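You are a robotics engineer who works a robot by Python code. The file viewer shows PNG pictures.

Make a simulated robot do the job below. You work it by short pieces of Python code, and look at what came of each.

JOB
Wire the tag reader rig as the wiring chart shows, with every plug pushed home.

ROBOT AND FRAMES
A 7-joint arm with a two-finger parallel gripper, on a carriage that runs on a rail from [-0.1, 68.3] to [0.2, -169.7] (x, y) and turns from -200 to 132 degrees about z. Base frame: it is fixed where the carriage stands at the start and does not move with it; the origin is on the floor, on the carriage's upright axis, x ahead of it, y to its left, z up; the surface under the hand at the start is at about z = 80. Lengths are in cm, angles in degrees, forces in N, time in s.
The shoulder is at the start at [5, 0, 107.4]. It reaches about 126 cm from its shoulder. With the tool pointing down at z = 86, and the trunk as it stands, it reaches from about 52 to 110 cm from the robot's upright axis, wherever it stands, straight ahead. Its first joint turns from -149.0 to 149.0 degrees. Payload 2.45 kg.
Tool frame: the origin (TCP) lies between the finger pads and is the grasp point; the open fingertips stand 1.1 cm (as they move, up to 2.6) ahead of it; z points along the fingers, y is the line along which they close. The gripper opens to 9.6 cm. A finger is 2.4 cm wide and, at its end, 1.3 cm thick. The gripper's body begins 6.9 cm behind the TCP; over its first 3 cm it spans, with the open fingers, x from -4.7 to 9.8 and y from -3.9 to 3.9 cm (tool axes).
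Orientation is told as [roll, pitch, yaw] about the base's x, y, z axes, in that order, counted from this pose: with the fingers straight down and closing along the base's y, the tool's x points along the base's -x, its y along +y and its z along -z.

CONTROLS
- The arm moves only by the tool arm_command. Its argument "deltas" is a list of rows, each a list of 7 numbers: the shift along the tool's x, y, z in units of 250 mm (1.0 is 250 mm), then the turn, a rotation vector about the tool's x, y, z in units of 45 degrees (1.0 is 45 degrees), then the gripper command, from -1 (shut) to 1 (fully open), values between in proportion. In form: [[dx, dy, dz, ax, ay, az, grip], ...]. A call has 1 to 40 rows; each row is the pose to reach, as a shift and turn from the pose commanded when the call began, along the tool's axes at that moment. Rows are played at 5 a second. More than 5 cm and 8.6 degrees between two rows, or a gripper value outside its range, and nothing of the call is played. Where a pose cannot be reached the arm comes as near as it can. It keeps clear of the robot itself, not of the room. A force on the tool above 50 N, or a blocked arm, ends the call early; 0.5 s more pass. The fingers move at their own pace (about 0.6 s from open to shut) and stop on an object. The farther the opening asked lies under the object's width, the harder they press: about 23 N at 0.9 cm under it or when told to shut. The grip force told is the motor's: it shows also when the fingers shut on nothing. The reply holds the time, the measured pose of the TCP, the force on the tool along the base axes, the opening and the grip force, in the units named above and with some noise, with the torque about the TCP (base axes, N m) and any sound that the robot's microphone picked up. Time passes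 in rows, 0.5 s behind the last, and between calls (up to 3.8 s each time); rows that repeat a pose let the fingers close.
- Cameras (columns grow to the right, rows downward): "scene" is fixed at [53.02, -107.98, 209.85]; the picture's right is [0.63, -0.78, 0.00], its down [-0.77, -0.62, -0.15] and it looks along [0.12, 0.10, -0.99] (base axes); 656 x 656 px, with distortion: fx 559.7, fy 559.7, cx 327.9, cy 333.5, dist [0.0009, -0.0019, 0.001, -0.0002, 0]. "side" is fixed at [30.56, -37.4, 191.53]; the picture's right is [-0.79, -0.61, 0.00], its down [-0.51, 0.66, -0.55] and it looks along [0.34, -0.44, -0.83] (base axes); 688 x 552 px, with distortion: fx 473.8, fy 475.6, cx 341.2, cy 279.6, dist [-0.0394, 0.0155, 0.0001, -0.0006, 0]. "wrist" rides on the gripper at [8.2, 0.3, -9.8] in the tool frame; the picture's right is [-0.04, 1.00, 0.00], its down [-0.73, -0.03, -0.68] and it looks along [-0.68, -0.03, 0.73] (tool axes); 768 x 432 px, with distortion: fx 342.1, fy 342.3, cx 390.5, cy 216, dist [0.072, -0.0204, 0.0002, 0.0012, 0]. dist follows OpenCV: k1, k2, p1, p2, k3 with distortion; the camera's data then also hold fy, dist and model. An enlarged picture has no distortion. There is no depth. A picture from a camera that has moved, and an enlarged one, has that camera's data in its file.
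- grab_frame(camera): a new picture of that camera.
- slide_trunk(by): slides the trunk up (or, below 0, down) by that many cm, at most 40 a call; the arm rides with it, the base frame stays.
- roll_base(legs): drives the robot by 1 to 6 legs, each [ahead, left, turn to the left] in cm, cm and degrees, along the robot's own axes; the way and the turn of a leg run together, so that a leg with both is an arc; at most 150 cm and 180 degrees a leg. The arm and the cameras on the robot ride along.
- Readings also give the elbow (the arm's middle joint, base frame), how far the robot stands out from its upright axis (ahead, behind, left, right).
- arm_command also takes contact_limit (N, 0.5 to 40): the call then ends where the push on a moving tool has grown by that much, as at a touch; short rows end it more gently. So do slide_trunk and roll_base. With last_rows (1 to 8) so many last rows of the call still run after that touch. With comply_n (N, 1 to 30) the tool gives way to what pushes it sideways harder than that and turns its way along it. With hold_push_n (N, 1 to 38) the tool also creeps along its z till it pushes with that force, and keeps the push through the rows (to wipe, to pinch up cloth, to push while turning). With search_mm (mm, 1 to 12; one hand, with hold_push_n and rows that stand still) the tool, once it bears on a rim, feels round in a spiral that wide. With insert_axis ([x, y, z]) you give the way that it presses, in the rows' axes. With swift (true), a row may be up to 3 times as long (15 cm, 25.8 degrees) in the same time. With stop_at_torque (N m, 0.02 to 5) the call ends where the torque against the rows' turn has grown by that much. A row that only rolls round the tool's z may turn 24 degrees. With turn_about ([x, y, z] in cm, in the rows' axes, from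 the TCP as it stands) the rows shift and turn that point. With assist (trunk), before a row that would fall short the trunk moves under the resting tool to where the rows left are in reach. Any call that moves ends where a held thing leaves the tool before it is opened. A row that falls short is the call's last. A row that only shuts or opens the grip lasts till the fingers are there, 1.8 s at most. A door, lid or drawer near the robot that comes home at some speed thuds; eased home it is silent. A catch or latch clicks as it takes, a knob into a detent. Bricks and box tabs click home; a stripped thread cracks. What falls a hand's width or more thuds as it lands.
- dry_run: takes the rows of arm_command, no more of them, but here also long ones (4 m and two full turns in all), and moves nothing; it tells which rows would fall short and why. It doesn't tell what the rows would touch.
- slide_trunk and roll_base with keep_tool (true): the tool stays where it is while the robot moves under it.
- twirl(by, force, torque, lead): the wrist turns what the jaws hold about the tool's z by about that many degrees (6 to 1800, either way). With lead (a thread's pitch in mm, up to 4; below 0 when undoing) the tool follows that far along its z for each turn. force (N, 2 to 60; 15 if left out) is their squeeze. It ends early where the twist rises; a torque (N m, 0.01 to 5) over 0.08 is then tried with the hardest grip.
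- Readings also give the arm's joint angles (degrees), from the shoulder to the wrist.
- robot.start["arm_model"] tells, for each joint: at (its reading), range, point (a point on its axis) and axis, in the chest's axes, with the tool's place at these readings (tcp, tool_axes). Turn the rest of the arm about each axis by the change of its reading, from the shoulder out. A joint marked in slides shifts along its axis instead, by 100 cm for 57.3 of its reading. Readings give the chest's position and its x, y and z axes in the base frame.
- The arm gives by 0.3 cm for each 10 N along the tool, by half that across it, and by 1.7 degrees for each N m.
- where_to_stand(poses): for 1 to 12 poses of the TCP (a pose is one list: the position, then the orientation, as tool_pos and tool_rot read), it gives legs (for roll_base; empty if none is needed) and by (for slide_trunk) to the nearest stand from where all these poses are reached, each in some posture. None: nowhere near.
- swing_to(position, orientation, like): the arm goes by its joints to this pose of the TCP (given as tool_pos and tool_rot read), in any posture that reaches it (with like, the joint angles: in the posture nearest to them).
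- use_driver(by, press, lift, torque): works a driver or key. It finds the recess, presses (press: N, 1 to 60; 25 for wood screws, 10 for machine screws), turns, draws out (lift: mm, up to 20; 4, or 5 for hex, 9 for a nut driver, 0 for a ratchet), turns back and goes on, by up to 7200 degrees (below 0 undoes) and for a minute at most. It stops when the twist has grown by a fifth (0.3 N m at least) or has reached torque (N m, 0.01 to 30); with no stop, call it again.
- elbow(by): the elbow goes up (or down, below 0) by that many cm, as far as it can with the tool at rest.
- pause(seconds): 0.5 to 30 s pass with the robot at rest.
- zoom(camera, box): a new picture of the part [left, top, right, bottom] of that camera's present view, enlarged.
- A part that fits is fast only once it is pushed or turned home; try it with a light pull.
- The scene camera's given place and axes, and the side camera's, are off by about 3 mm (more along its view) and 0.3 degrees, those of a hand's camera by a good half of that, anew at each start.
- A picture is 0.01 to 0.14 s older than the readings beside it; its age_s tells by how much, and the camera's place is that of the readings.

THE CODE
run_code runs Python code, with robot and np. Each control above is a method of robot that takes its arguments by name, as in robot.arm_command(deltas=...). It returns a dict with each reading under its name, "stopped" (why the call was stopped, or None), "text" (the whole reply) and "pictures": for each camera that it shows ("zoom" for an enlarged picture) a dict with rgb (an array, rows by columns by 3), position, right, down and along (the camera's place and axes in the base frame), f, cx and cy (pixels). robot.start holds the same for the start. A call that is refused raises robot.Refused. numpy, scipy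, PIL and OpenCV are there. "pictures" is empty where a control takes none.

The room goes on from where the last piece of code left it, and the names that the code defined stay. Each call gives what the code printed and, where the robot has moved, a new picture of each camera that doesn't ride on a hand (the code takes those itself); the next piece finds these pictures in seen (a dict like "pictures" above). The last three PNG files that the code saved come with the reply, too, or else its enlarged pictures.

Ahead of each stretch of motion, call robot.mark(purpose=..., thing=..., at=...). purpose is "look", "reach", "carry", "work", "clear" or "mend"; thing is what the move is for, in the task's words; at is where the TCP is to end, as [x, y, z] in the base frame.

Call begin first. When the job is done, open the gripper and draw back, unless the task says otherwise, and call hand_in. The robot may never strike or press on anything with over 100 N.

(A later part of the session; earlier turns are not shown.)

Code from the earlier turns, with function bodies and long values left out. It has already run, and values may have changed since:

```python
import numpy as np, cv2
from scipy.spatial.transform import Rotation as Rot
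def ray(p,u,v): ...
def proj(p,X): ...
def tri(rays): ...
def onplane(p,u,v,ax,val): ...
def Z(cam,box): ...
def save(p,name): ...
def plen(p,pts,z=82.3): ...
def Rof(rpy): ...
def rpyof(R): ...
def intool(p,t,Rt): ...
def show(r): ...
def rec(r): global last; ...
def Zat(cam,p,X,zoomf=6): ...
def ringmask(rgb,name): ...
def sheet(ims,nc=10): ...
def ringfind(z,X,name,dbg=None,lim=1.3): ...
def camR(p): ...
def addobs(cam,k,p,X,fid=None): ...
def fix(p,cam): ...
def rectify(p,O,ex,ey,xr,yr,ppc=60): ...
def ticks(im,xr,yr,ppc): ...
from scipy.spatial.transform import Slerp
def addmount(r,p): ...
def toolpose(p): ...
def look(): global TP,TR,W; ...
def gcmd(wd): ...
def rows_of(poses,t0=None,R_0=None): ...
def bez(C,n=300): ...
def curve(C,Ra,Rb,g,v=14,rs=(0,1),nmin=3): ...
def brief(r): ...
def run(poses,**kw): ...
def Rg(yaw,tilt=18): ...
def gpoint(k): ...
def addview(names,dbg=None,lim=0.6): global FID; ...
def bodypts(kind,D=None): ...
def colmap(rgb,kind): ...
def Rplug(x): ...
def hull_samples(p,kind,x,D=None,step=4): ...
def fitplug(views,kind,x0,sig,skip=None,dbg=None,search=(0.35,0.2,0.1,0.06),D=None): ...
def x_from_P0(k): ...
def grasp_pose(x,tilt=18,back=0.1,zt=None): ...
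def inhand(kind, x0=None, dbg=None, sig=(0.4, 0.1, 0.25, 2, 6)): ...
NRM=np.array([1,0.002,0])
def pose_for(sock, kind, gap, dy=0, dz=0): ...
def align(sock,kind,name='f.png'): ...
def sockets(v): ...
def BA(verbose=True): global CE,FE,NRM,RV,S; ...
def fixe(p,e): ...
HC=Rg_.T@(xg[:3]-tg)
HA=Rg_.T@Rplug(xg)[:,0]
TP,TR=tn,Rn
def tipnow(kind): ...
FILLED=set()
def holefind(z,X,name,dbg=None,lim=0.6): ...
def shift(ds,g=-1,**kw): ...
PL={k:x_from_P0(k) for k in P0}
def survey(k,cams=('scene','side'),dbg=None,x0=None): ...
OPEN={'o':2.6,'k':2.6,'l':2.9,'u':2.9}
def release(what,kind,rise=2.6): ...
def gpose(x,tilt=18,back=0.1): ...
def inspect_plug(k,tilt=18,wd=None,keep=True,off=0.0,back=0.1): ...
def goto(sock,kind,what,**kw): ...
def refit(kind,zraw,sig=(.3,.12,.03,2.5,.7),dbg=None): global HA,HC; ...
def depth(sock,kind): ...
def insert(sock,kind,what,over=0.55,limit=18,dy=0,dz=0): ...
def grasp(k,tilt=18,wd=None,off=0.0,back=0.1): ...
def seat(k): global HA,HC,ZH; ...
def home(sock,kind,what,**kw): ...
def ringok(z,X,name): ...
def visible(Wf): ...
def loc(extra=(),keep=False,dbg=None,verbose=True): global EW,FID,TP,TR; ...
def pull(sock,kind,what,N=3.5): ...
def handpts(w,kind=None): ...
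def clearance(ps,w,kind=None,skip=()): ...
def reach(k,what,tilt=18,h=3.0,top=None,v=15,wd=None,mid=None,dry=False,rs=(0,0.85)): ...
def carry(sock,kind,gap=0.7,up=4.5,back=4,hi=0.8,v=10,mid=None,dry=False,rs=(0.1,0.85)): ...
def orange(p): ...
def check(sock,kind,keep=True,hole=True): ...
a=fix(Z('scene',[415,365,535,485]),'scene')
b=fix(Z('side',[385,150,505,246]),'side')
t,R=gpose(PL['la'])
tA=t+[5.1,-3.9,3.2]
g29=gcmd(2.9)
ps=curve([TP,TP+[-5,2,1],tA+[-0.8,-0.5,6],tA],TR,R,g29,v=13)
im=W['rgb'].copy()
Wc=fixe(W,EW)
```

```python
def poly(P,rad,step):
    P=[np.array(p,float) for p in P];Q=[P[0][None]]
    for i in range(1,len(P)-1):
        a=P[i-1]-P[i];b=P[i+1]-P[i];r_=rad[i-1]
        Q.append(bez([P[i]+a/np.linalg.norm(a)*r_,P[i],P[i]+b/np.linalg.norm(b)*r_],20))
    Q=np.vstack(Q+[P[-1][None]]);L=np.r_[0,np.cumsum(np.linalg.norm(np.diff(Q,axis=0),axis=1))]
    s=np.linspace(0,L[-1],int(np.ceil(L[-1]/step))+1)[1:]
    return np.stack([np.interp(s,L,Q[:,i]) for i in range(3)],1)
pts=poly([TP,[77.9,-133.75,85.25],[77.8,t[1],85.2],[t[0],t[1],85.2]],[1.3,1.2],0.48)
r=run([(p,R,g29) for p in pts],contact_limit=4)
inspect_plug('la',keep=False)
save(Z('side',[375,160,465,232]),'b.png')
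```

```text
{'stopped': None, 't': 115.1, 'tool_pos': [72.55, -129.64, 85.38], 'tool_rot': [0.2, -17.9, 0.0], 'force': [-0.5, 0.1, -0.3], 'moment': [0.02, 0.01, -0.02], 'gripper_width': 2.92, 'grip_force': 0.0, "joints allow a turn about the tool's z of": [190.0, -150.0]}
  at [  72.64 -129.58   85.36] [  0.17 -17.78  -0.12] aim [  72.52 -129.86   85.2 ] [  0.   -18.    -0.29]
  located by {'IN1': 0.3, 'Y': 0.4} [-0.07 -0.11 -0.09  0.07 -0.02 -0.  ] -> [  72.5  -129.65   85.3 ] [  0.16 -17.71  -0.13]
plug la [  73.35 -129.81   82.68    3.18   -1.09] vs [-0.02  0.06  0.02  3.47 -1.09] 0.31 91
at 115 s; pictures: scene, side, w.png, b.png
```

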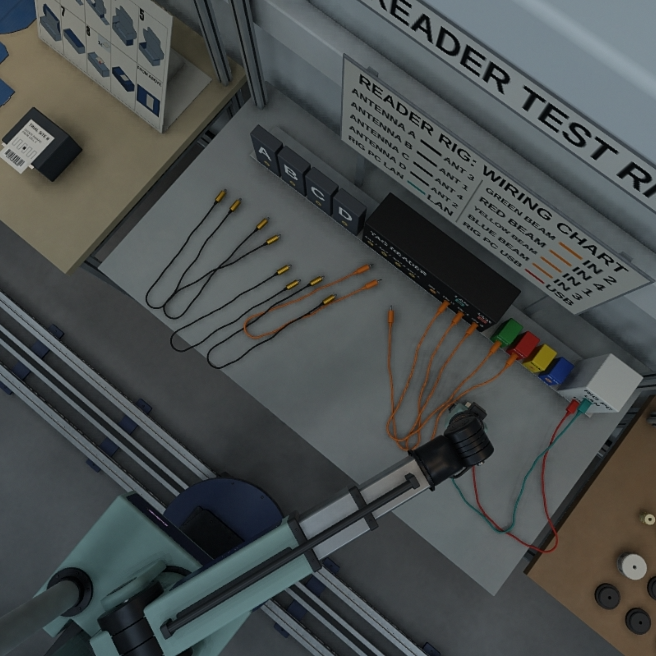

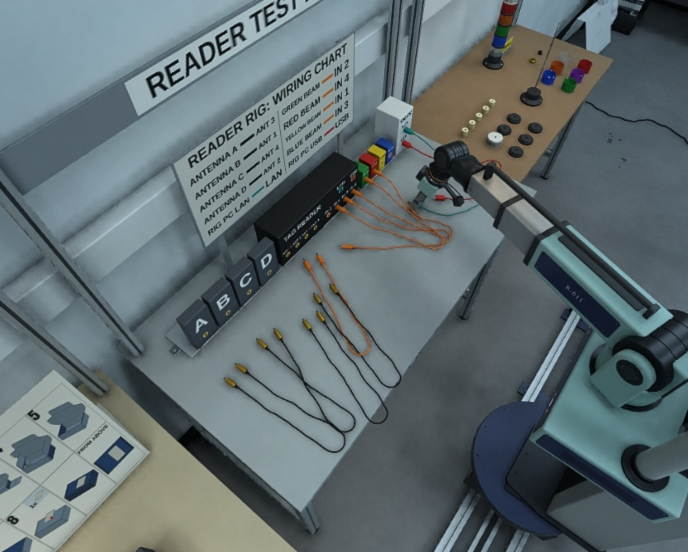

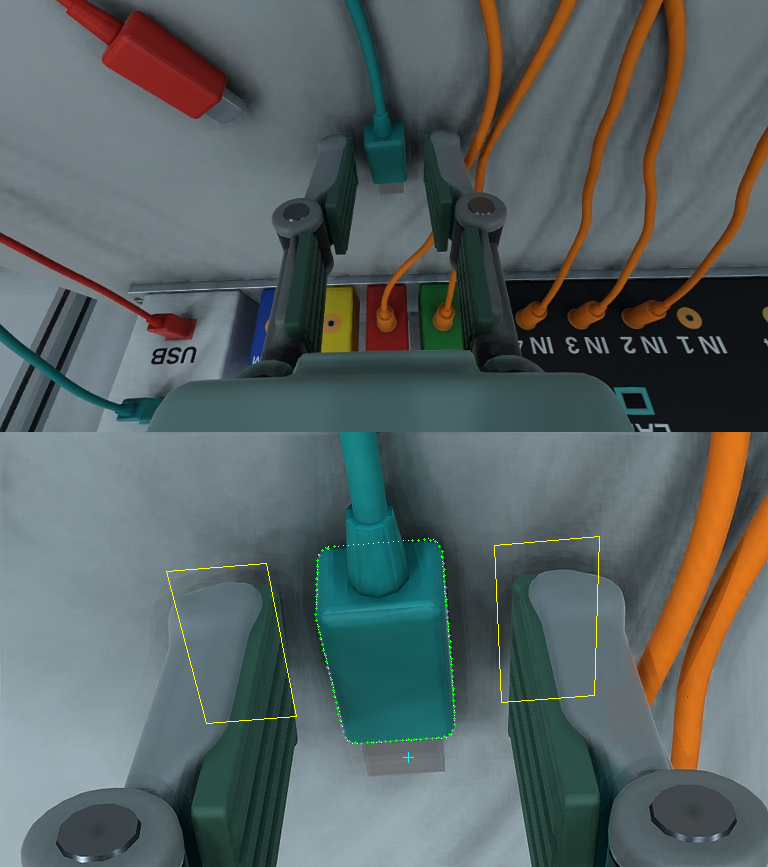

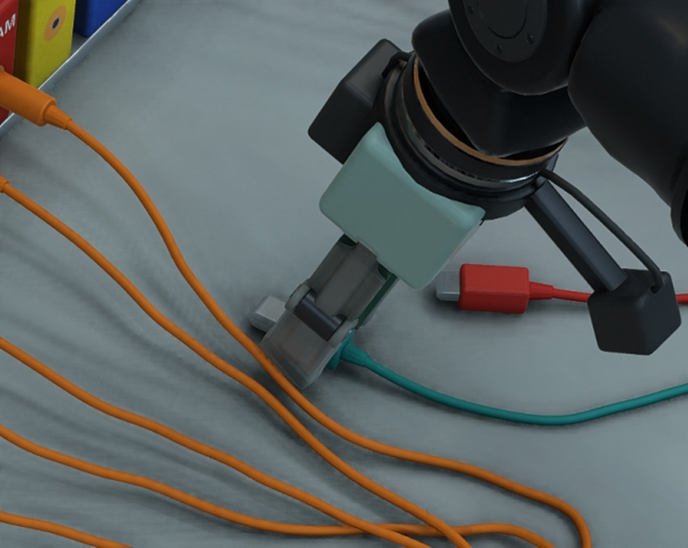

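```python
PL['la'][4]=0;PL['la'][2]=82.66
t,R=gpose(PL['la']);sl=Slerp([0,1],Rot.from_matrix([TR,R]))
ps=[(TP+(t-TP)*s,sl(min(1,s*1.3)).as_matrix(),g29) for s in(0.35,0.7,1)]+[(t-[0,0,q],R,g29) for q in(0.11,0.22,0.33,0.42)]+[(t-[0,0,0.36],R,-1)]*2
r=run(ps,contact_limit=2.5,last_rows=2)
if TP[2]<85.2 and seat('la'): goto('LAN','l','LAN plug to the reader LAN socket',up=9,back=5,hi=0.8,v=9)
```

```text
{'stopped': None, 't': 117.9, 'tool_pos': [72.5, -129.92, 84.97], 'tool_rot': [-0.2, -18.0, 3.1], 'force': [0.9, 0.9, 0.2], 'moment': [0.02, -0.03, -0.03], 'gripper_width': 1.61, 'grip_force': 22.8, "joints allow a turn about the tool's z of": [190.0, -140.0], 'a touch in row 7; it went on from row 8': ''}
  at [  72.63 -129.87   84.93] [ -0.2  -17.97   3.04] aim [  72.5  -129.85   84.59] [  0.   -18.     3.18]
in hand [  73.48 -129.89   82.67    2.99   -0.03] fit 0.28 85 [-0.21 -0.04  2.43] [-0.951  0.     0.309] width 1.61 tool z 84.92
clearance {'rack': 0.64, 'plug': 4.55, 'cable': 0.38} rows 16 top 94.0
{'stopped': None, 't': 121.7, 'tool_pos': [85.78, -113.49, 93.65], 'tool_rot': [-0.3, -18.1, 0.4], 'force': [-0.6, -0.1, 0.0], 'moment': [-0.04, 0.0, 0.04], 'gripper_width': 1.61, 'grip_force': 22.9, "joints allow a turn about the tool's z of": [170.0, -160.0]}
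  at [  85.8  -113.55   93.51] [ -0.22 -18.03   0.46] aim [  85.81 -113.62   93.74] [ -0.   -17.98   0.09]
  located by {'ANT3': 0.2, 'ANT4': 0.1, 'IN1': 0.3, 'USB': 0.3} [ 0.01  0.04 -0.07 -0.01  0.04 -0.01] -> [  85.77 -113.53   93.59] [ -0.21 -18.04   0.49]
slip [ 0.   -0.01  0.    0.02  0.08] 0.35
tip-socket [-0.74  0.1  -0.15] plug yaw,pitch [0.4 0.1]
at 122 s; pictures: scene, side, h.png, w.png
```

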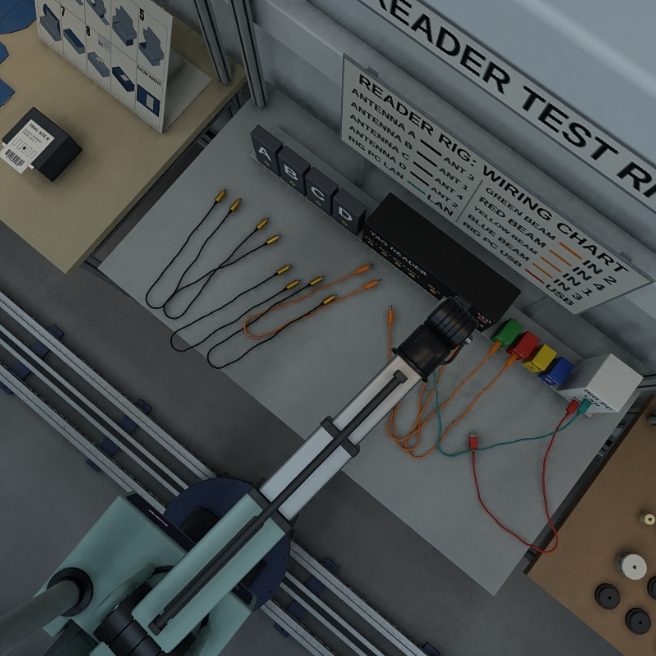

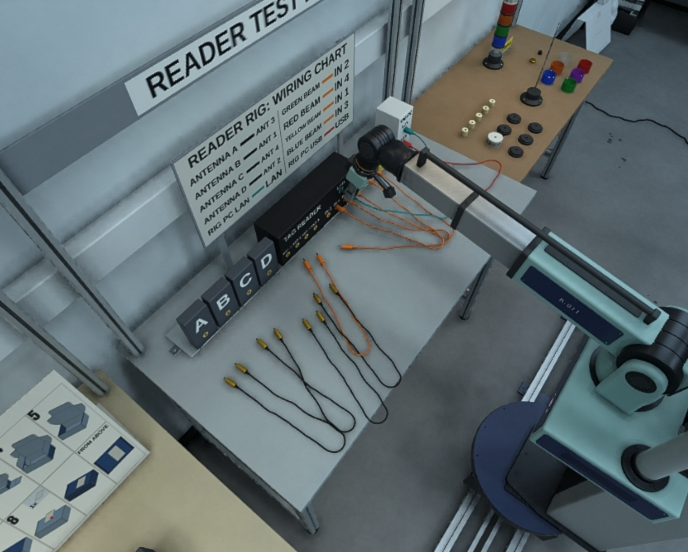

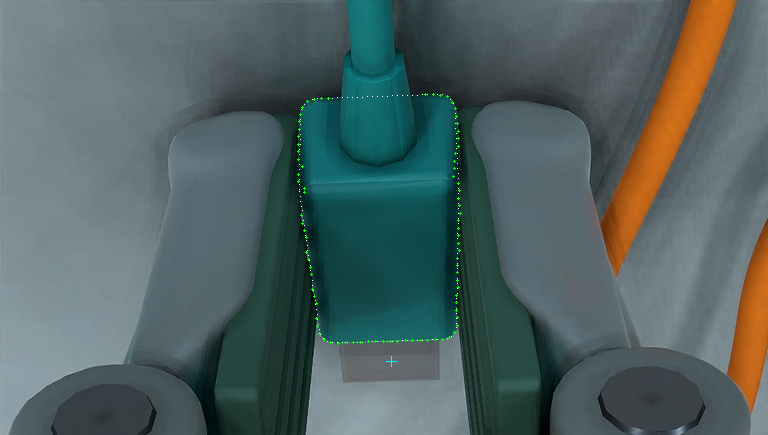

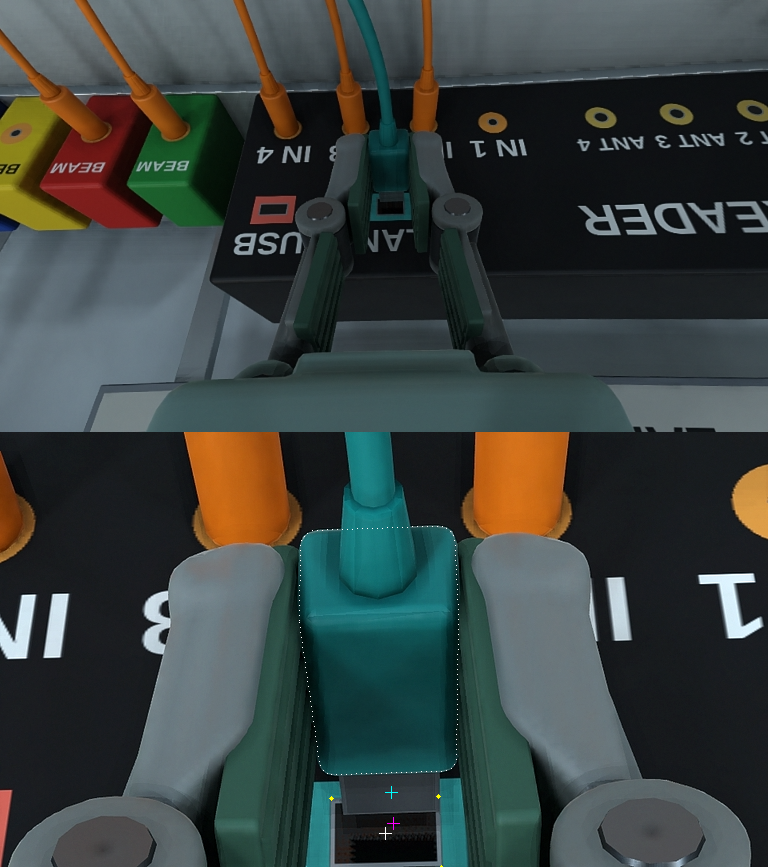

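```python
ok=home('LAN','l','the LAN plug in the reader')
a=fix(Z('scene',[420,385,530,495]),'scene')
save(np.clip(a['rgb']*1.5,0,255).astype(np.uint8),'a.png')
```

```text
{'stopped': None, 't': 124.7, 'tool_pos': [87.91, -113.72, 93.74], 'tool_rot': [0.1, -17.3, 0.0], 'force': [-10.4, 0.2, -3.3], 'moment': [-0.04, 0.34, 0.02], 'gripper_width': 1.61, 'grip_force': 22.7, "joints allow a turn about the tool's z of": [170.0, -160.0], 'heard': 'snap'}
  at [  88.03 -113.6    93.77] [  0.08 -17.22  -0.09] aim [  88.36 -113.62   93.74] [  0.   -17.98   0.09]
  tip-socket [ 1.37 -0.   -0.02] home at 1.3
{'stopped': None, 't': 125.6, 'tool_pos': [87.88, -113.72, 93.7], 'tool_rot': [0.0, -18.1, -0.1], 'force': [2.8, 1.0, -2.7], 'mean force': [2.88, 1.16, -2.62], 'moment': [0.01, 0.04, 0.04], 'gripper_width': 1.61, 'grip_force': 22.6, "joints allow a turn about the tool's z of": [170.0, -160.0]}
  at [  87.86 -113.6    93.81] [  0.18 -18.03  -0.03] aim [  87.24 -113.62   93.77] [  0.11 -17.17  -0.09]
  tip-socket [ 1.37 -0.   -0.  ] home at 1.3
HOLDS
at 126 s; pictures: scene, side, f.png, a.png
```

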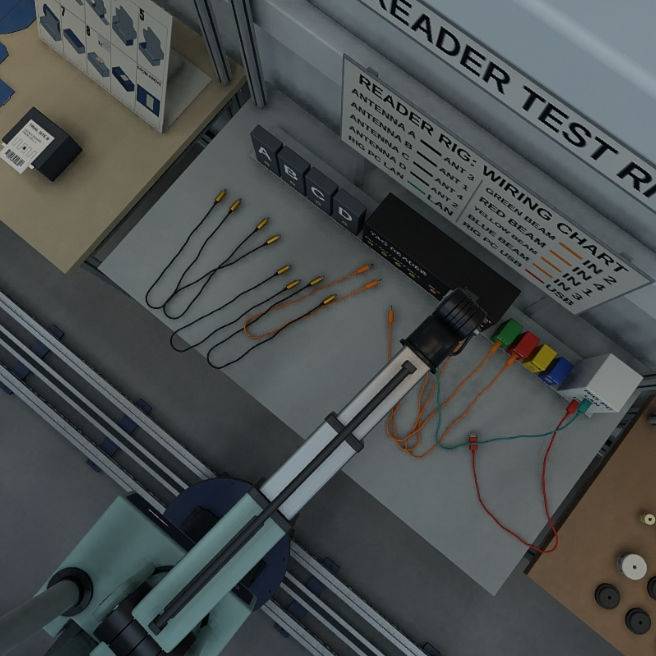

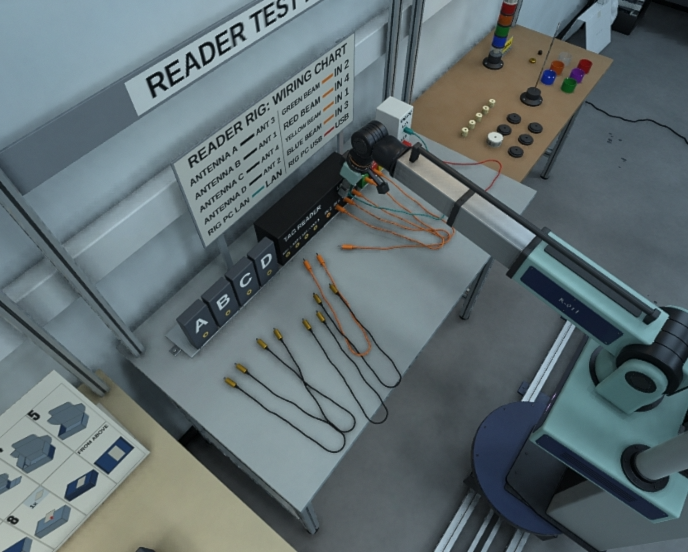

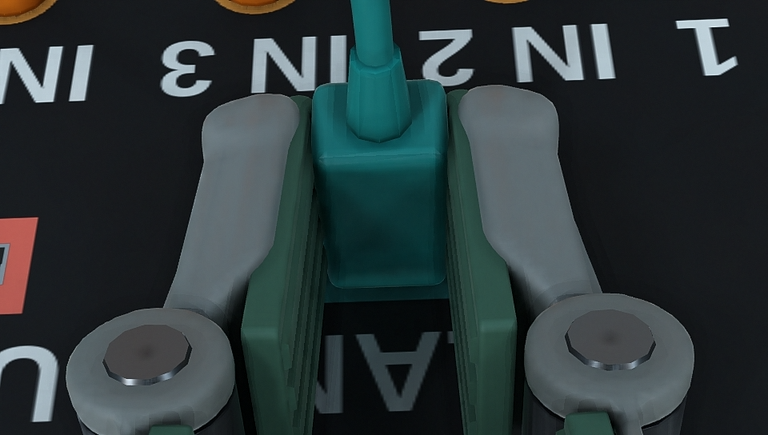

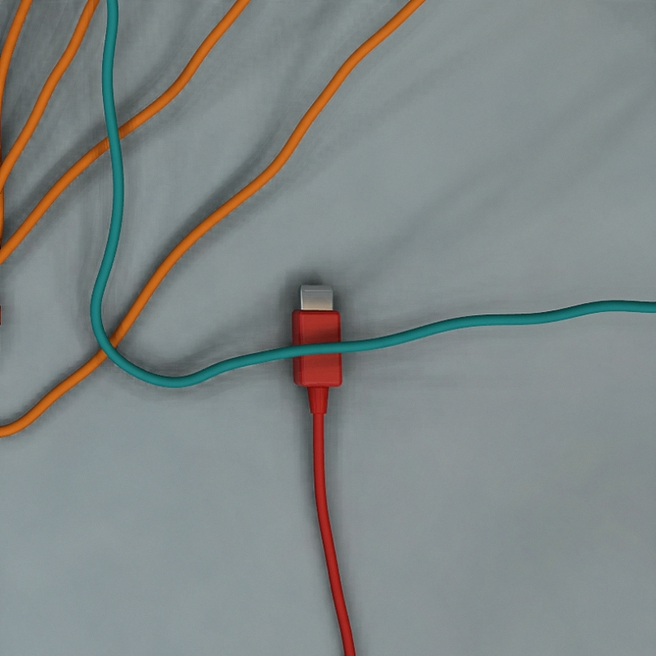

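```python
c=onplane(a,317,349,2,82.65+0.3);f_=onplane(a,316,310,2,83.28);b_=onplane(a,318,386,2,83.28);print(c,f_,b_)
survey('ua',cams=('scene',),x0=[*((f_+b_)/2),np.degrees(np.arctan2(*(f_-b_)[[1,0]])),0]);PL['ua'][2]=82.65;PL['ua'][4]=0
release('LAN plug in the reader','l')
t,R=gpose(PL['ua']);ax=Rplug(PL['ua'])[:,0];tB=t+ax*3.1+[0,0,0.25];tA=tB-R[:,2]*3.6
ps=curve([TP,TP+[-4,-5,1],tA-R[:,2]*7,tA],TR,R,g29,v=13);print(clearance(ps,2.9),tA.round(2))
robot.mark(purpose='reach',thing='other USB plug, from in front of the LAN cable that lies on it',at=t.round(1).tolist())
r=run(ps);loc(keep=True)
im=W['rgb'].copy();Wc=fixe(W,EW)
for tt,c in((tB,(255,255,0)),(t,(0,255,255))):
    for s in(-1,1):
        q=[tt+R@[a_,s*b_,2.55] for a_,b_ in((1.2,1.45),(1.2,2.75),(-1.2,2.75),(-1.2,1.45))];cv2.polylines(im,[proj(Wc,q).round().astype(np.int32)],True,c,1)
save(im,'w.png');b=fix(Z('side',[395,155,495,235]),'side');save(b,'b.png')
```

```text
[  69.16607683 -135.67466684   82.95      ] [  70.244096  -134.7192975   83.28     ] [  68.06674455 -136.43855056   83.28      ]
survey ua [  69.21 -135.69   82.68   38.21   -0.56] moved [ 0.99  2.67 12.81] 0.15 94
{'stopped': None, 't': 127.9, 'tool_pos': [86.97, -113.57, 96.58], 'tool_rot': [0.0, -18.1, -0.1], 'force': [1.0, 0.8, -0.3], 'moment': [0.03, 0.0, 0.0], 'gripper_width': 2.94, 'grip_force': 0.0, "joints allow a turn about the tool's z of": [170.0, -160.0]}
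  at [  86.98 -113.55   96.47] [  0.17 -18.03  -0.09] aim [  87.09 -113.62   96.33] [  0.18 -18.    -0.05]
{'rack': 1.44, 'plug': 1.94, 'cable': 2.14} [  70.1  -134.98   88.62]
{'stopped': None, 't': 131.1, 'tool_pos': [70.07, -135.06, 88.77], 'tool_rot': [0.2, -18.3, 37.8], 'force': [0.2, -0.8, 0.0], 'moment': [0.02, 0.0, 0.02], 'gripper_width': 2.94, 'grip_force': 0.0, "joints allow a turn about the tool's z of": [240.0, -100.0]}
  at [  70.08 -135.02   88.8 ] [  0.26 -18.23  37.83] aim [  70.1  -134.98   88.62] [  0.   -18.    38.21]
  located by {'Y': 0.2, 'Bl': 0.2} [-0.04 -0.08 -0.02  0.08 -0.05  0.04] -> [  70.05 -135.09   88.72] [  0.27 -18.15  37.76]
at 131 s; pictures: scene, side, w.png, b.png
```

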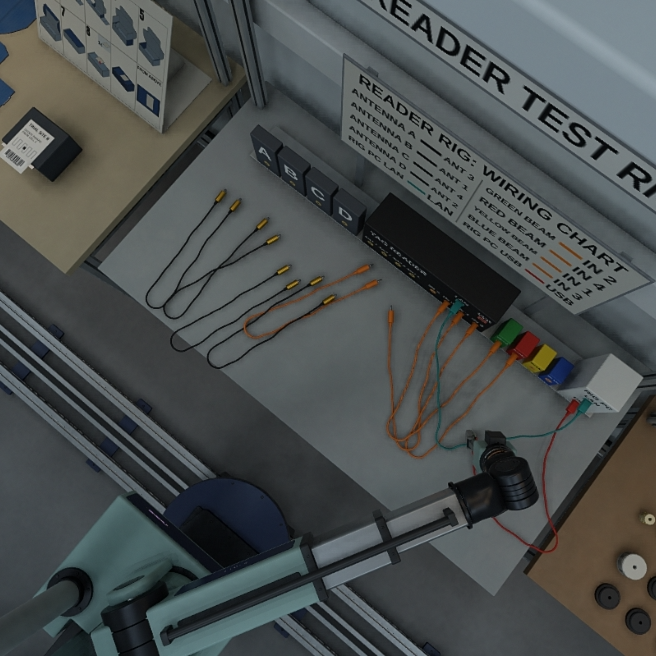

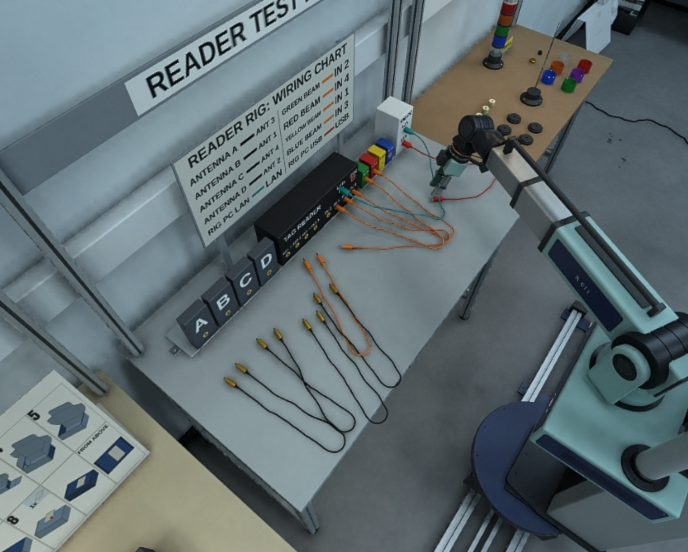

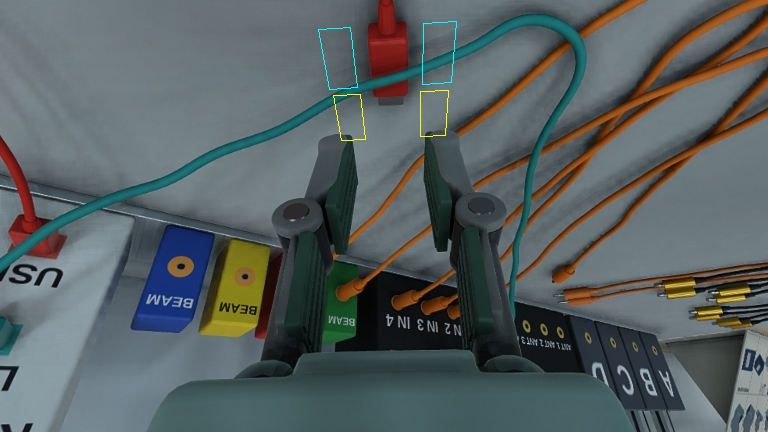

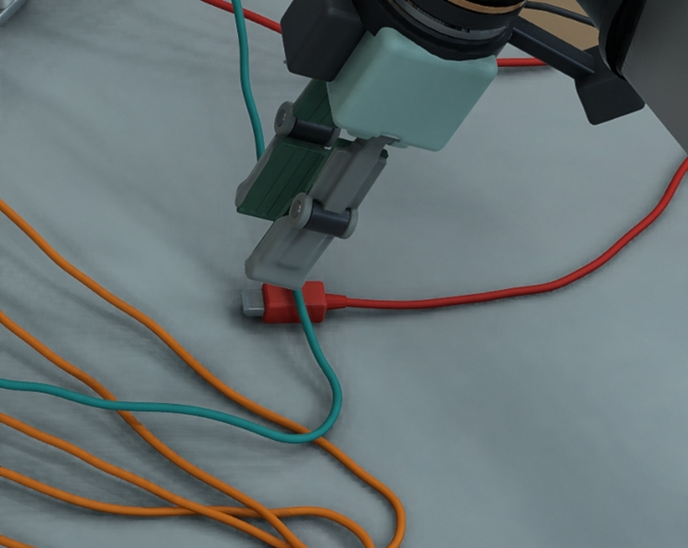

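```python
pts=poly([TP,tB+ax*0.15,t+[0,0,0.25]],[1.2],0.48)
r=run([(p,R,g29) for p in pts],contact_limit=4)
inspect_plug('ua',keep=False)
save(Z('side',[395,155,495,235]),'b.png')
```

```text
{'stopped': None, 't': 134.4, 'tool_pos': [68.61, -136.15, 85.22], 'tool_rot': [-0.4, -17.6, 38.6], 'force': [0.6, 0.5, -0.3], 'moment': [-0.01, -0.01, 0.02], 'gripper_width': 2.94, 'grip_force': 0.1, "joints allow a turn about the tool's z of": [240.0, -100.0]}
  at [  68.66 -136.2    85.15] [ -0.24 -17.67  38.46] aim [  68.54 -136.21   85.2 ] [  0.   -18.    38.21]
  located by {'Y': 0.9, 'Bl': 0.9} [ 0.01 -0.   -0.05 -0.01 -0.01 -0.02] -> [  68.62 -136.22   85.18] [ -0.26 -17.67  38.47]
plug ua [  69.3  -135.67   82.68   38.24   -1.15] vs [ 0.09  0.02  0.03  0.03 -1.15] 0.42 79
at 134 s; pictures: scene, side, w.png, b.png
```

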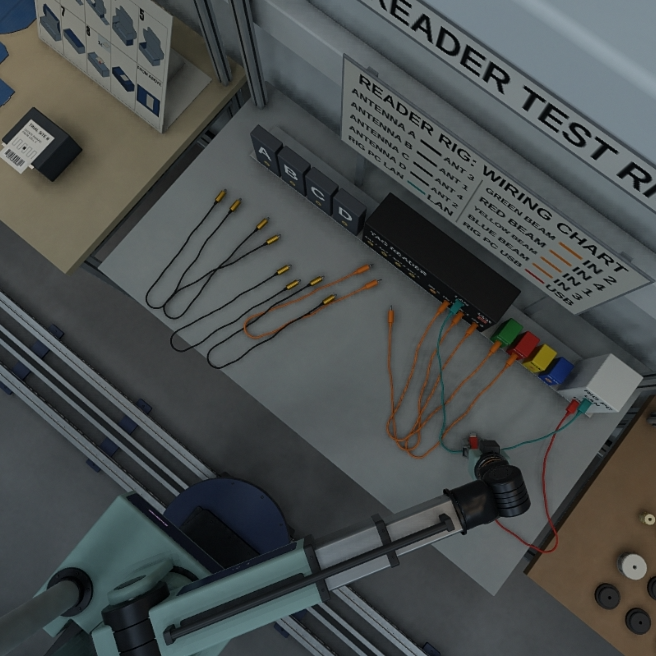

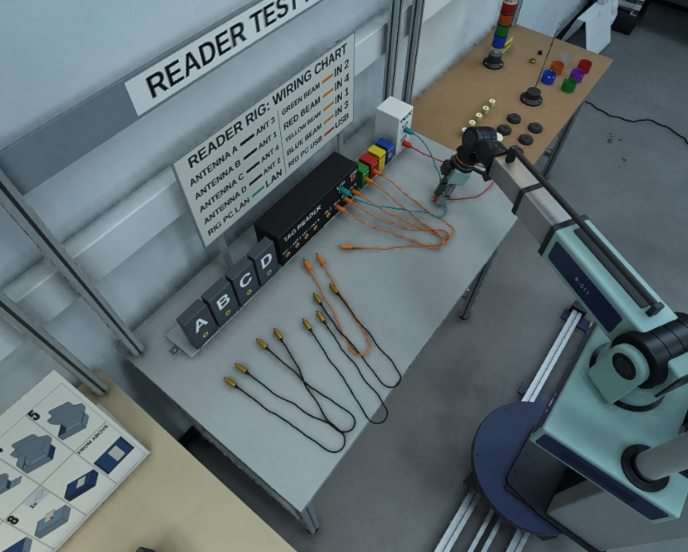

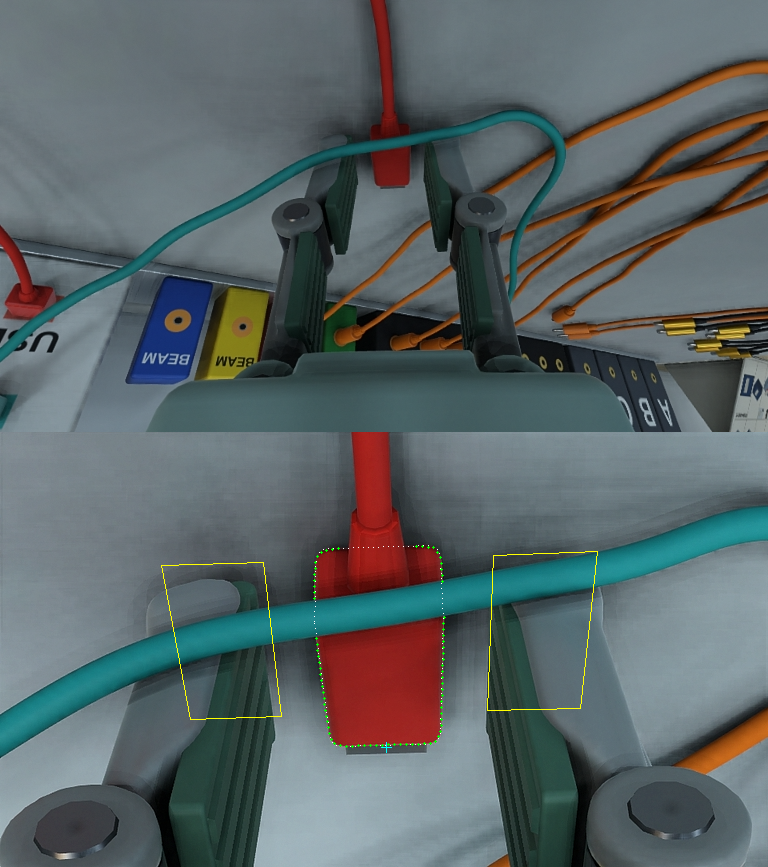

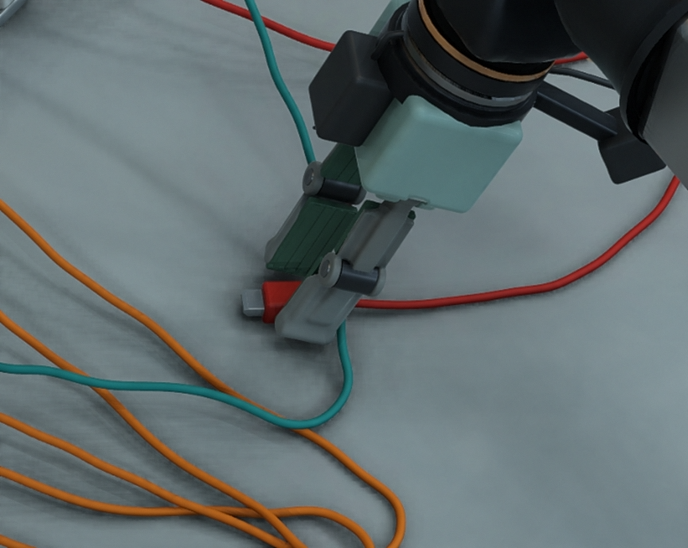

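```python
def touch_close(k,wd=None,tilt=18):
    t,R=gpose(PL[k],tilt);g=gcmd(wd or OPEN[k[0]]);sl=Slerp([0,1],Rot.from_matrix([TR,R]))
    ps=[(TP+(t-TP)*s,sl(min(1,s*1.3)).as_matrix(),g) for s in(0.5,1)]+[(t-[0,0,q],R,g) for q in(0.11,0.22,0.33,0.42)]+[(t-[0,0,0.36],R,-1)]*2
    return run(ps,contact_limit=2.5,last_rows=2)
PL['ua'][4]=0;PL['ua'][2]=82.66
r=touch_close('ua')
if TP[2]<85.2 and seat('ua'):
    t1,R1=pose_for('USB','u',0.7)
    ps=curve([TP,TP+[3,1,2],TP+[8,2,4],t1+[-5,-2,0.8],t1+[-2,0,0.3],t1],TR,R1,-1,v=8,rs=(0.05,0.8));c=clearance(ps,1.6,'u');print(c,len(ps))
    assert c['plug']>0.5
    robot.mark(purpose='carry',thing='USB plug to the reader USB socket',at=pose_for('USB','u',-0.9)[0].round(1).tolist())
    r=run(ps);check('USB','u')
```

```text
{'stopped': None, 't': 136.7, 'tool_pos': [68.51, -136.09, 84.91], 'tool_rot': [0.2, -18.1, 38.4], 'force': [0.1, 0.1, -0.4], 'moment': [0.0, 0.02, 0.0], 'gripper_width': 1.64, 'grip_force': 23.4, "joints allow a turn about the tool's z of": [240.0, -100.0], 'a touch in row 6; it went on from row 7': ''}
  at [  68.57 -136.19   84.91] [  0.1  -18.21  38.39] aim [  68.64 -136.2    84.59] [  0.   -18.    38.24]
in hand [  69.21 -135.65   82.65   38.66   -0.24] fit 0.38 78 [-0.12 -0.04  2.33] [-0.949  0.003  0.315] width 1.64 tool z 84.83
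{'rack': 0.63, 'plug': 2.92, 'cable': 1.79} 19
{'stopped': None, 't': 140.9, 'tool_pos': [86.31, -119.63, 93.76], 'tool_rot': [0.0, -18.3, 0.0], 'force': [-0.7, 0.3, 0.8], 'moment': [0.05, -0.04, 0.0], 'gripper_width': 1.64, 'grip_force': 22.9, "joints allow a turn about the tool's z of": [180.0, -160.0]}
  at [  86.24 -119.74   93.63] [  0.11 -18.25   0.04] aim [  86.32 -119.62   93.66] [  0.   -18.38  -0.08]
  located by {'IN1': 0.3, 'Y': 0.3, 'Bl': 0.3} [ 0.02  0.11 -0.04 -0.06 -0.03  0.06] -> [  86.27 -119.73   93.76] [  0.15 -18.31  -0.02]
slip [ 0.01  0.    0.   -0.03  0.  ] 0.62
tip-socket [-0.76 -0.1   0.1 ] plug yaw,pitch [ 0.2 -0.1]
at 141 s; pictures: scene, side, h.png, w.png
```

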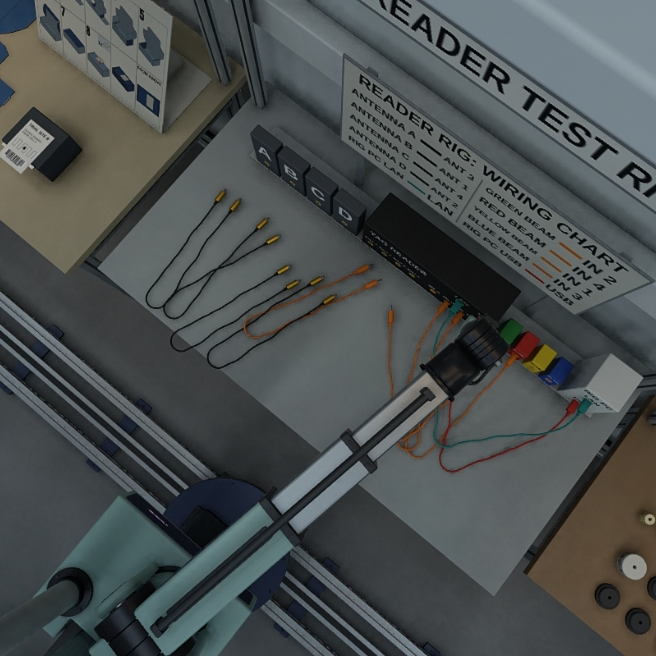

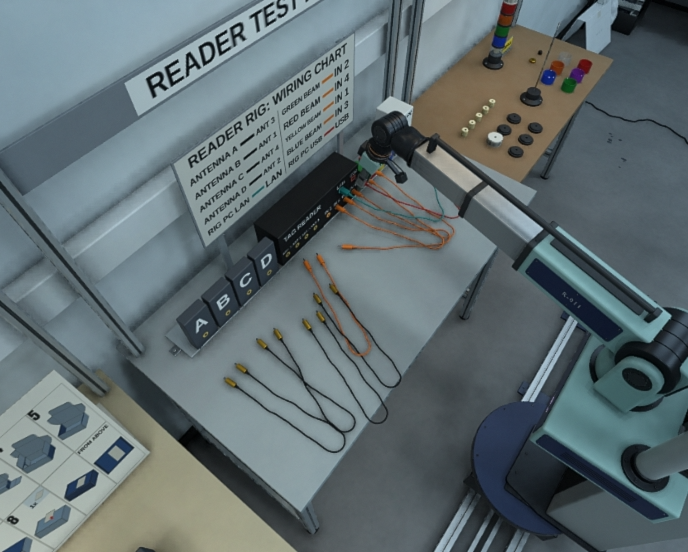

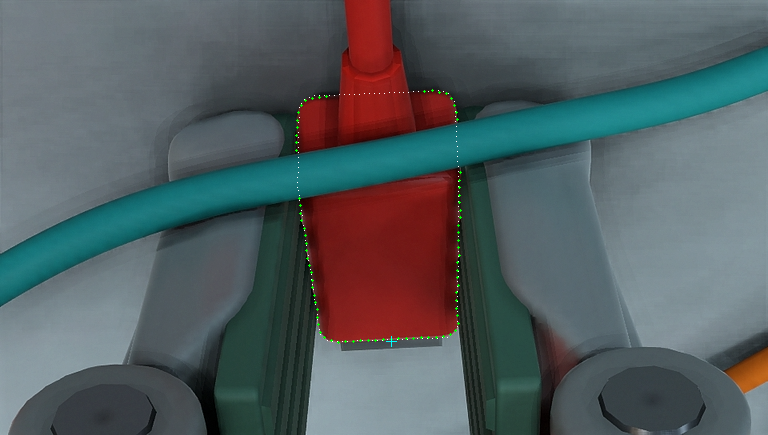

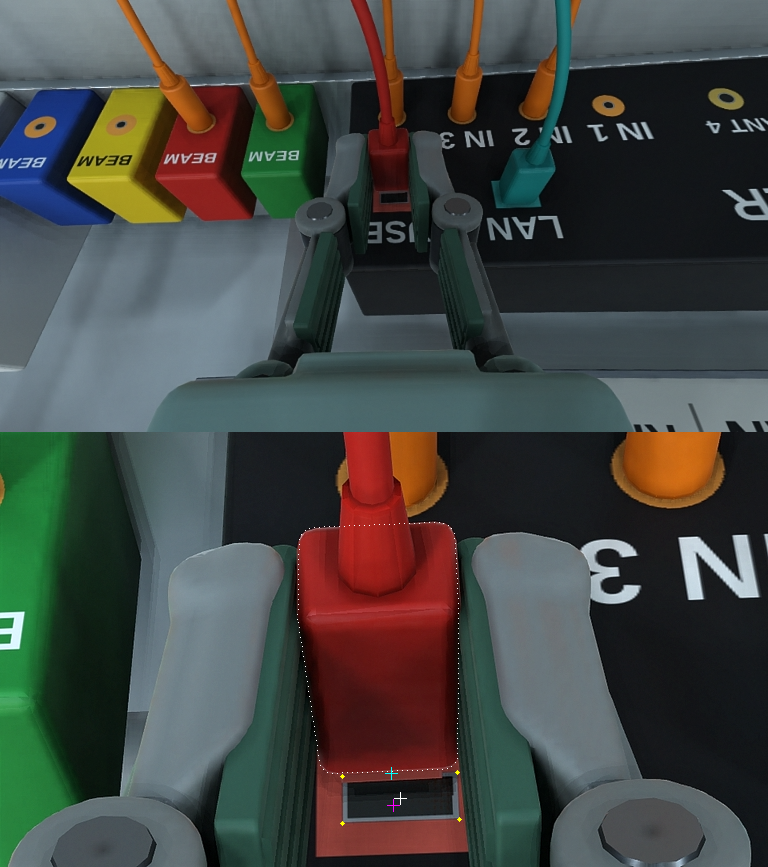

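```python
ok=home('USB','u','the USB plug in the reader')
survey('o2a')
save(Z('side',[325,130,505,274]),'b.png')
```

```text
{'stopped': None, 't': 143.5, 'tool_pos': [87.98, -119.48, 93.63], 'tool_rot': [-0.4, -18.1, -0.5], 'force': [-11.8, -1.7, 0.7], 'moment': [-0.03, 0.25, -0.02], 'gripper_width': 1.64, 'grip_force': 23.2, "joints allow a turn about the tool's z of": [180.0, -160.0], 'heard': 'snap'}
  at [  88.02 -119.6    93.65] [ -0.41 -18.13  -0.32] aim [  88.47 -119.62   93.66] [  0.   -18.38  -0.08]
  tip-socket [ 0.9   0.01 -0.02] home at 0.9
{'stopped': None, 't': 144.4, 'tool_pos': [87.95, -119.48, 93.59], 'tool_rot': [-0.4, -18.9, -0.3], 'force': [2.8, -1.7, 2.4], 'mean force': [2.35, -1.06, 1.79], 'moment': [-0.03, -0.11, 0.0], 'gripper_width': 1.62, 'grip_force': 22.9, "joints allow a turn about the tool's z of": [180.0, -160.0]}
  at [  87.87 -119.64   93.56] [ -0.4  -18.76  -0.27] aim [  87.2  -119.57   93.66] [ -0.33 -18.09  -0.4 ]
  tip-socket [ 0.91 -0.   -0.01] home at 0.9
HOLDS
survey o2a [  80.26 -103.77   82.69   35.41    0.1 ] moved [0.24 0.12 2.19] 0.43 178
at 144 s; pictures: scene, side, f.png, b.png
```

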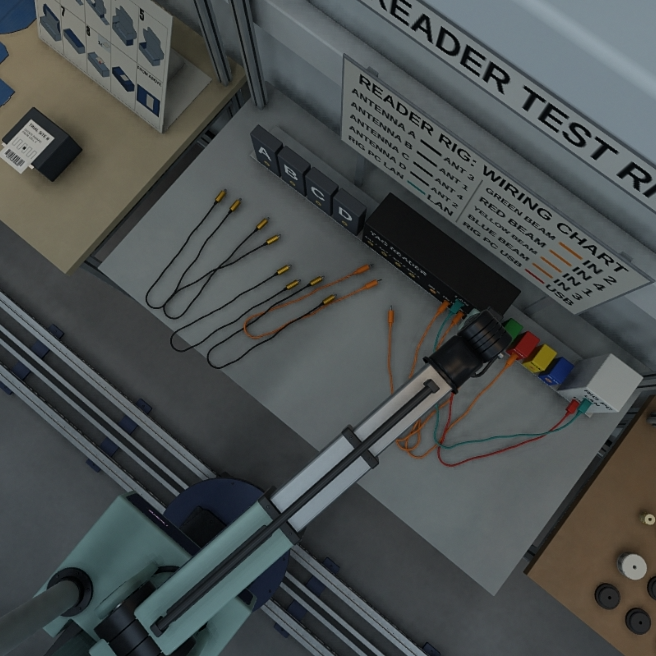

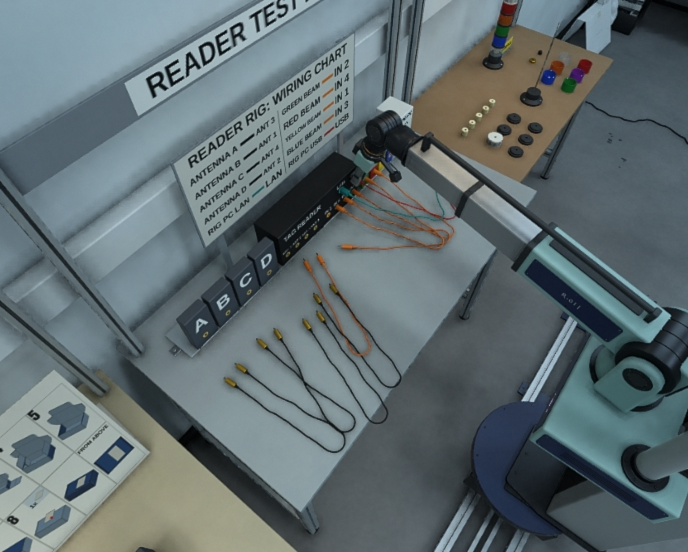

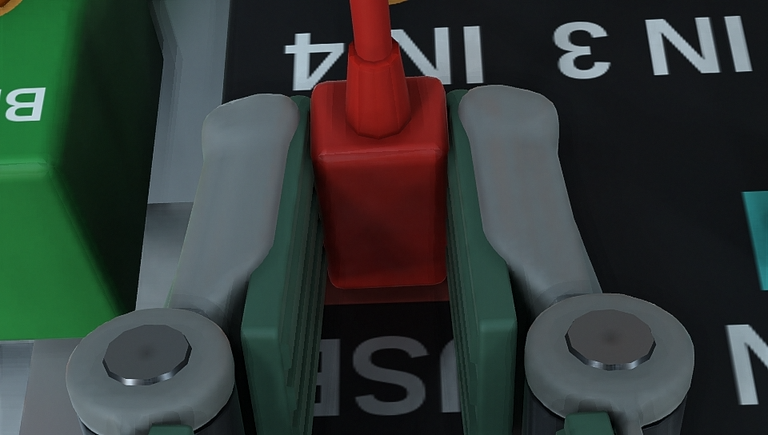

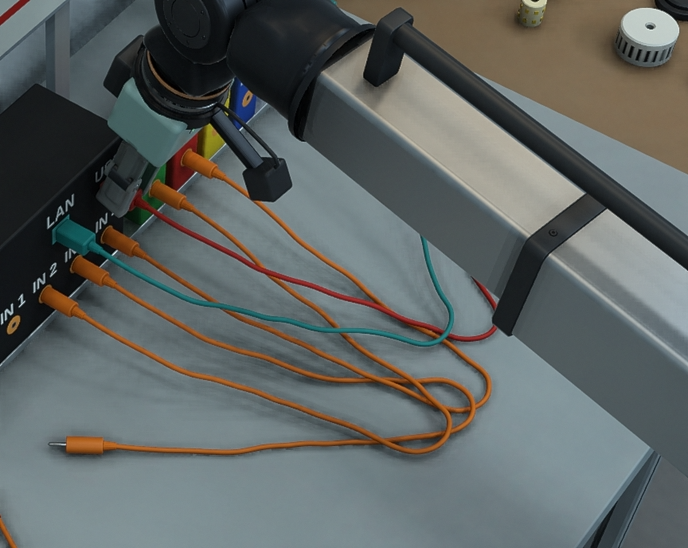

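```python
release('USB plug in the reader','u')
for top in(96.5,97.5,99): reach('o2a','',tilt=21,top=top,dry=True,rs=(0.25,0.9))
reach('o2a','other plug of the IN 3 cable',tilt=21,top=97.5,v=13,rs=(0.25,0.9));inspect_plug('o2a',tilt=21)
```

```text
{'stopped': None, 't': 146.1, 'tool_pos': [86.85, -119.58, 96.31], 'tool_rot': [-0.3, -18.4, -0.5], 'force': [0.4, 0.0, 0.2], 'moment': [-0.05, -0.01, 0.0], 'gripper_width': 2.93, 'grip_force': 0.0, "joints allow a turn about the tool's z of": [180.0, -160.0]}
  at [  87.12 -119.59   96.19] [ -0.23 -18.34  -0.29] aim [  87.13 -119.59   96.23] [ -0.29 -18.81  -0.34]
clearance {'rack': 1.21, 'plug': 1.49, 'cable': 1.7} in the descent 
clearance {'rack': 1.21, 'plug': 1.6, 'cable': 1.87} in the descent 
clearance {'rack': 1.2, 'plug': 1.67, 'cable': 2.0} in the descent 
clearance {'rack': 1.21, 'plug': 1.6, 'cable': 1.87} in the descent 
{'stopped': None, 't': 149.3, 'tool_pos': [78.55, -104.92, 87.85], 'tool_rot': [0.1, -21.1, 35.2], 'force': [0.1, 0.0, -0.1], 'moment': [0.0, -0.03, 0.0], 'gripper_width': 2.59, 'grip_force': 0.0, "joints allow a turn about the tool's z of": [210.0, -130.0]}
  at [  78.66 -104.82   87.75] [  0.17 -21.01  35.14] aim [  78.59 -104.96   87.76] [ -0.   -21.    35.41]
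  located by {'D': 0.2, 'ANT2': 0.4, 'ANT3': 0.2, 'IN1': 0.6} [-0.   -0.03 -0.14 -0.    0.02  0.02] -> [  78.54 -104.9    87.79] [  0.2  -21.01  35.13]
plug o2a [  80.26 -103.76   82.67   35.39    0.38] vs [ 0.    0.01 -0.01 -0.02  0.29] 0.39 80
at 149 s; pictures: scene, side, w.png
```

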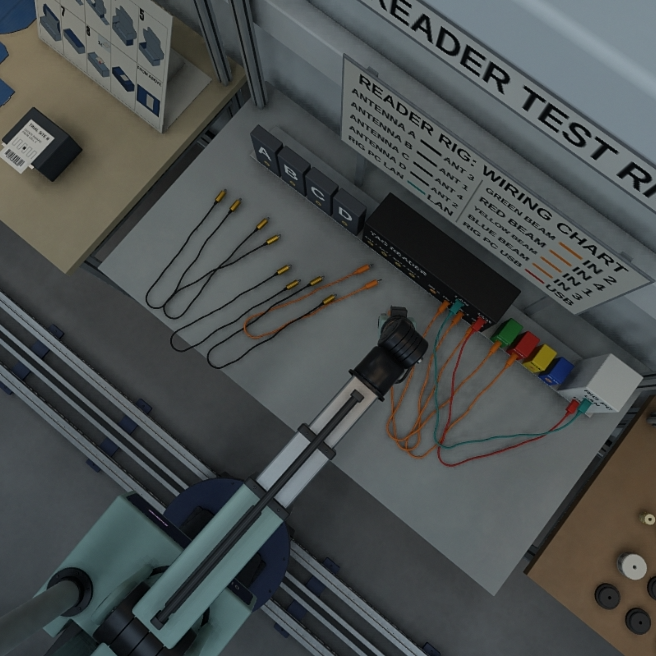

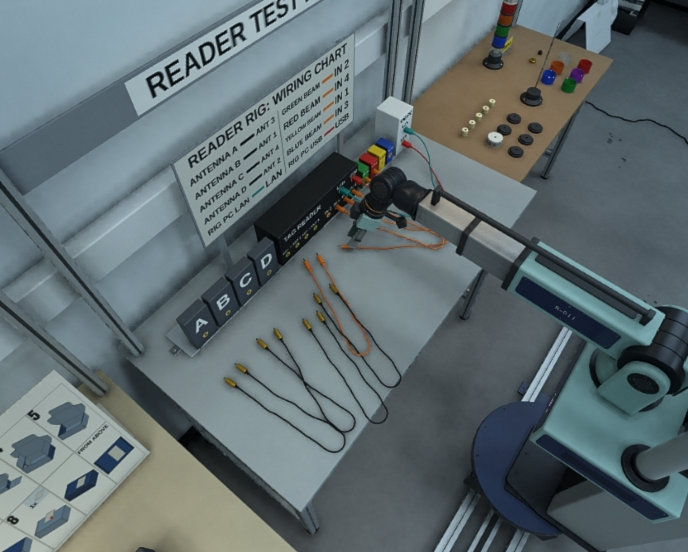

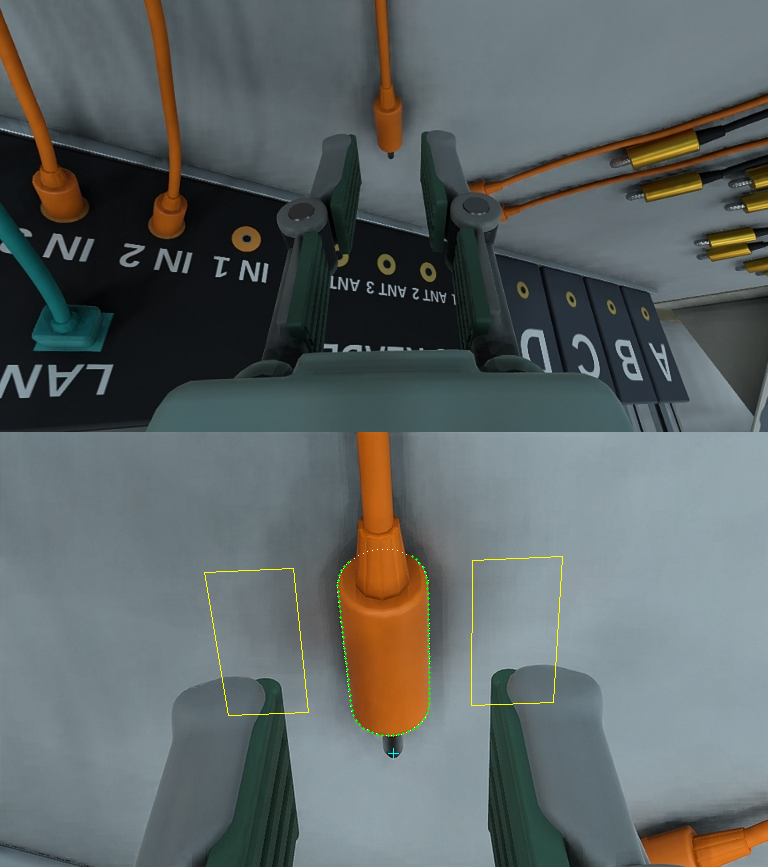

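```python
if grasp('o2a',tilt=21):
    t1,R1=pose_for('Bl','o',0.7)
    C=[TP,TP+[-1.5,0,13],[77,-112,99],[77.5,-134,98],[80.5,-140,95],t1+[-2.5,0,1.2],t1]
    ps=curve(C,TR,R1,-1,v=11,rs=(0.08,0.6));c=clearance(ps,1.3,'o');print(c,len(ps));print(np.array([p[0] for p in ps]).round(1).tolist())
    print('home',clearance([(*pose_for('Bl','o',-1.3),0)]*2,2.6))
```

```text
{'stopped': None, 't': 152.5, 'tool_pos': [79.47, -104.43, 84.87], 'tool_rot': [-0.4, -21.3, 35.8], 'force': [-0.1, -0.3, 0.4], 'moment': [-0.02, -0.03, 0.01], 'gripper_width': 1.29, 'grip_force': 22.4, "joints allow a turn about the tool's z of": [210.0, -130.0], 'a touch in row 13; it went on from row 14': ''}
  at [  79.52 -104.34   84.8 ] [ -0.37 -21.09  35.94] aim [  79.46 -104.33   84.6 ] [  0.   -21.    35.39]
in hand [  80.34 -103.86   82.67   35.35    0.31] fit 0.84 73 [-0.13 -0.03  2.36] [-0.935 -0.006  0.355] width 1.29 tool z 84.83
{'rack': 0.63, 'plug': 3.95, 'cable': 3.09} 24
[[79.4, -104.4, 85.5], [79.3, -104.5, 86.5], [79.2, -104.6, 87.9], [78.9, -105.0, 89.4], [78.7, -105.7, 91.1], [78.4, -106.9, 92.8], [78.2, -108.6, 94.3], [78.1, -110.8, 95.4], [78.0, -113.3, 96.1], [78.0, -115.9, 96.6], [78.1, -118.6, 96.8], [78.2, -121.4, 96.9], [78.4, -124.1, 96.8], [78.7, -126.8, 96.5], [79.1, -129.4, 96.0], [79.6, -131.9, 95.4], [80.2, -134.1, 94.6], [80.9, -136.1, 93.7], [81.7, -137.6, 92.6], [82.6, -138.7, 91.4], [83.6, -139.3, 90.2], [84.5, -139.6, 89.2], [85.2, -139.6, 88.5], [85.8, -139.6, 88.2]]
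home {'rack': 0.25, 'plug': 2.35, 'cable': -0.0}
at 153 s; pictures: scene, side, h.png
```

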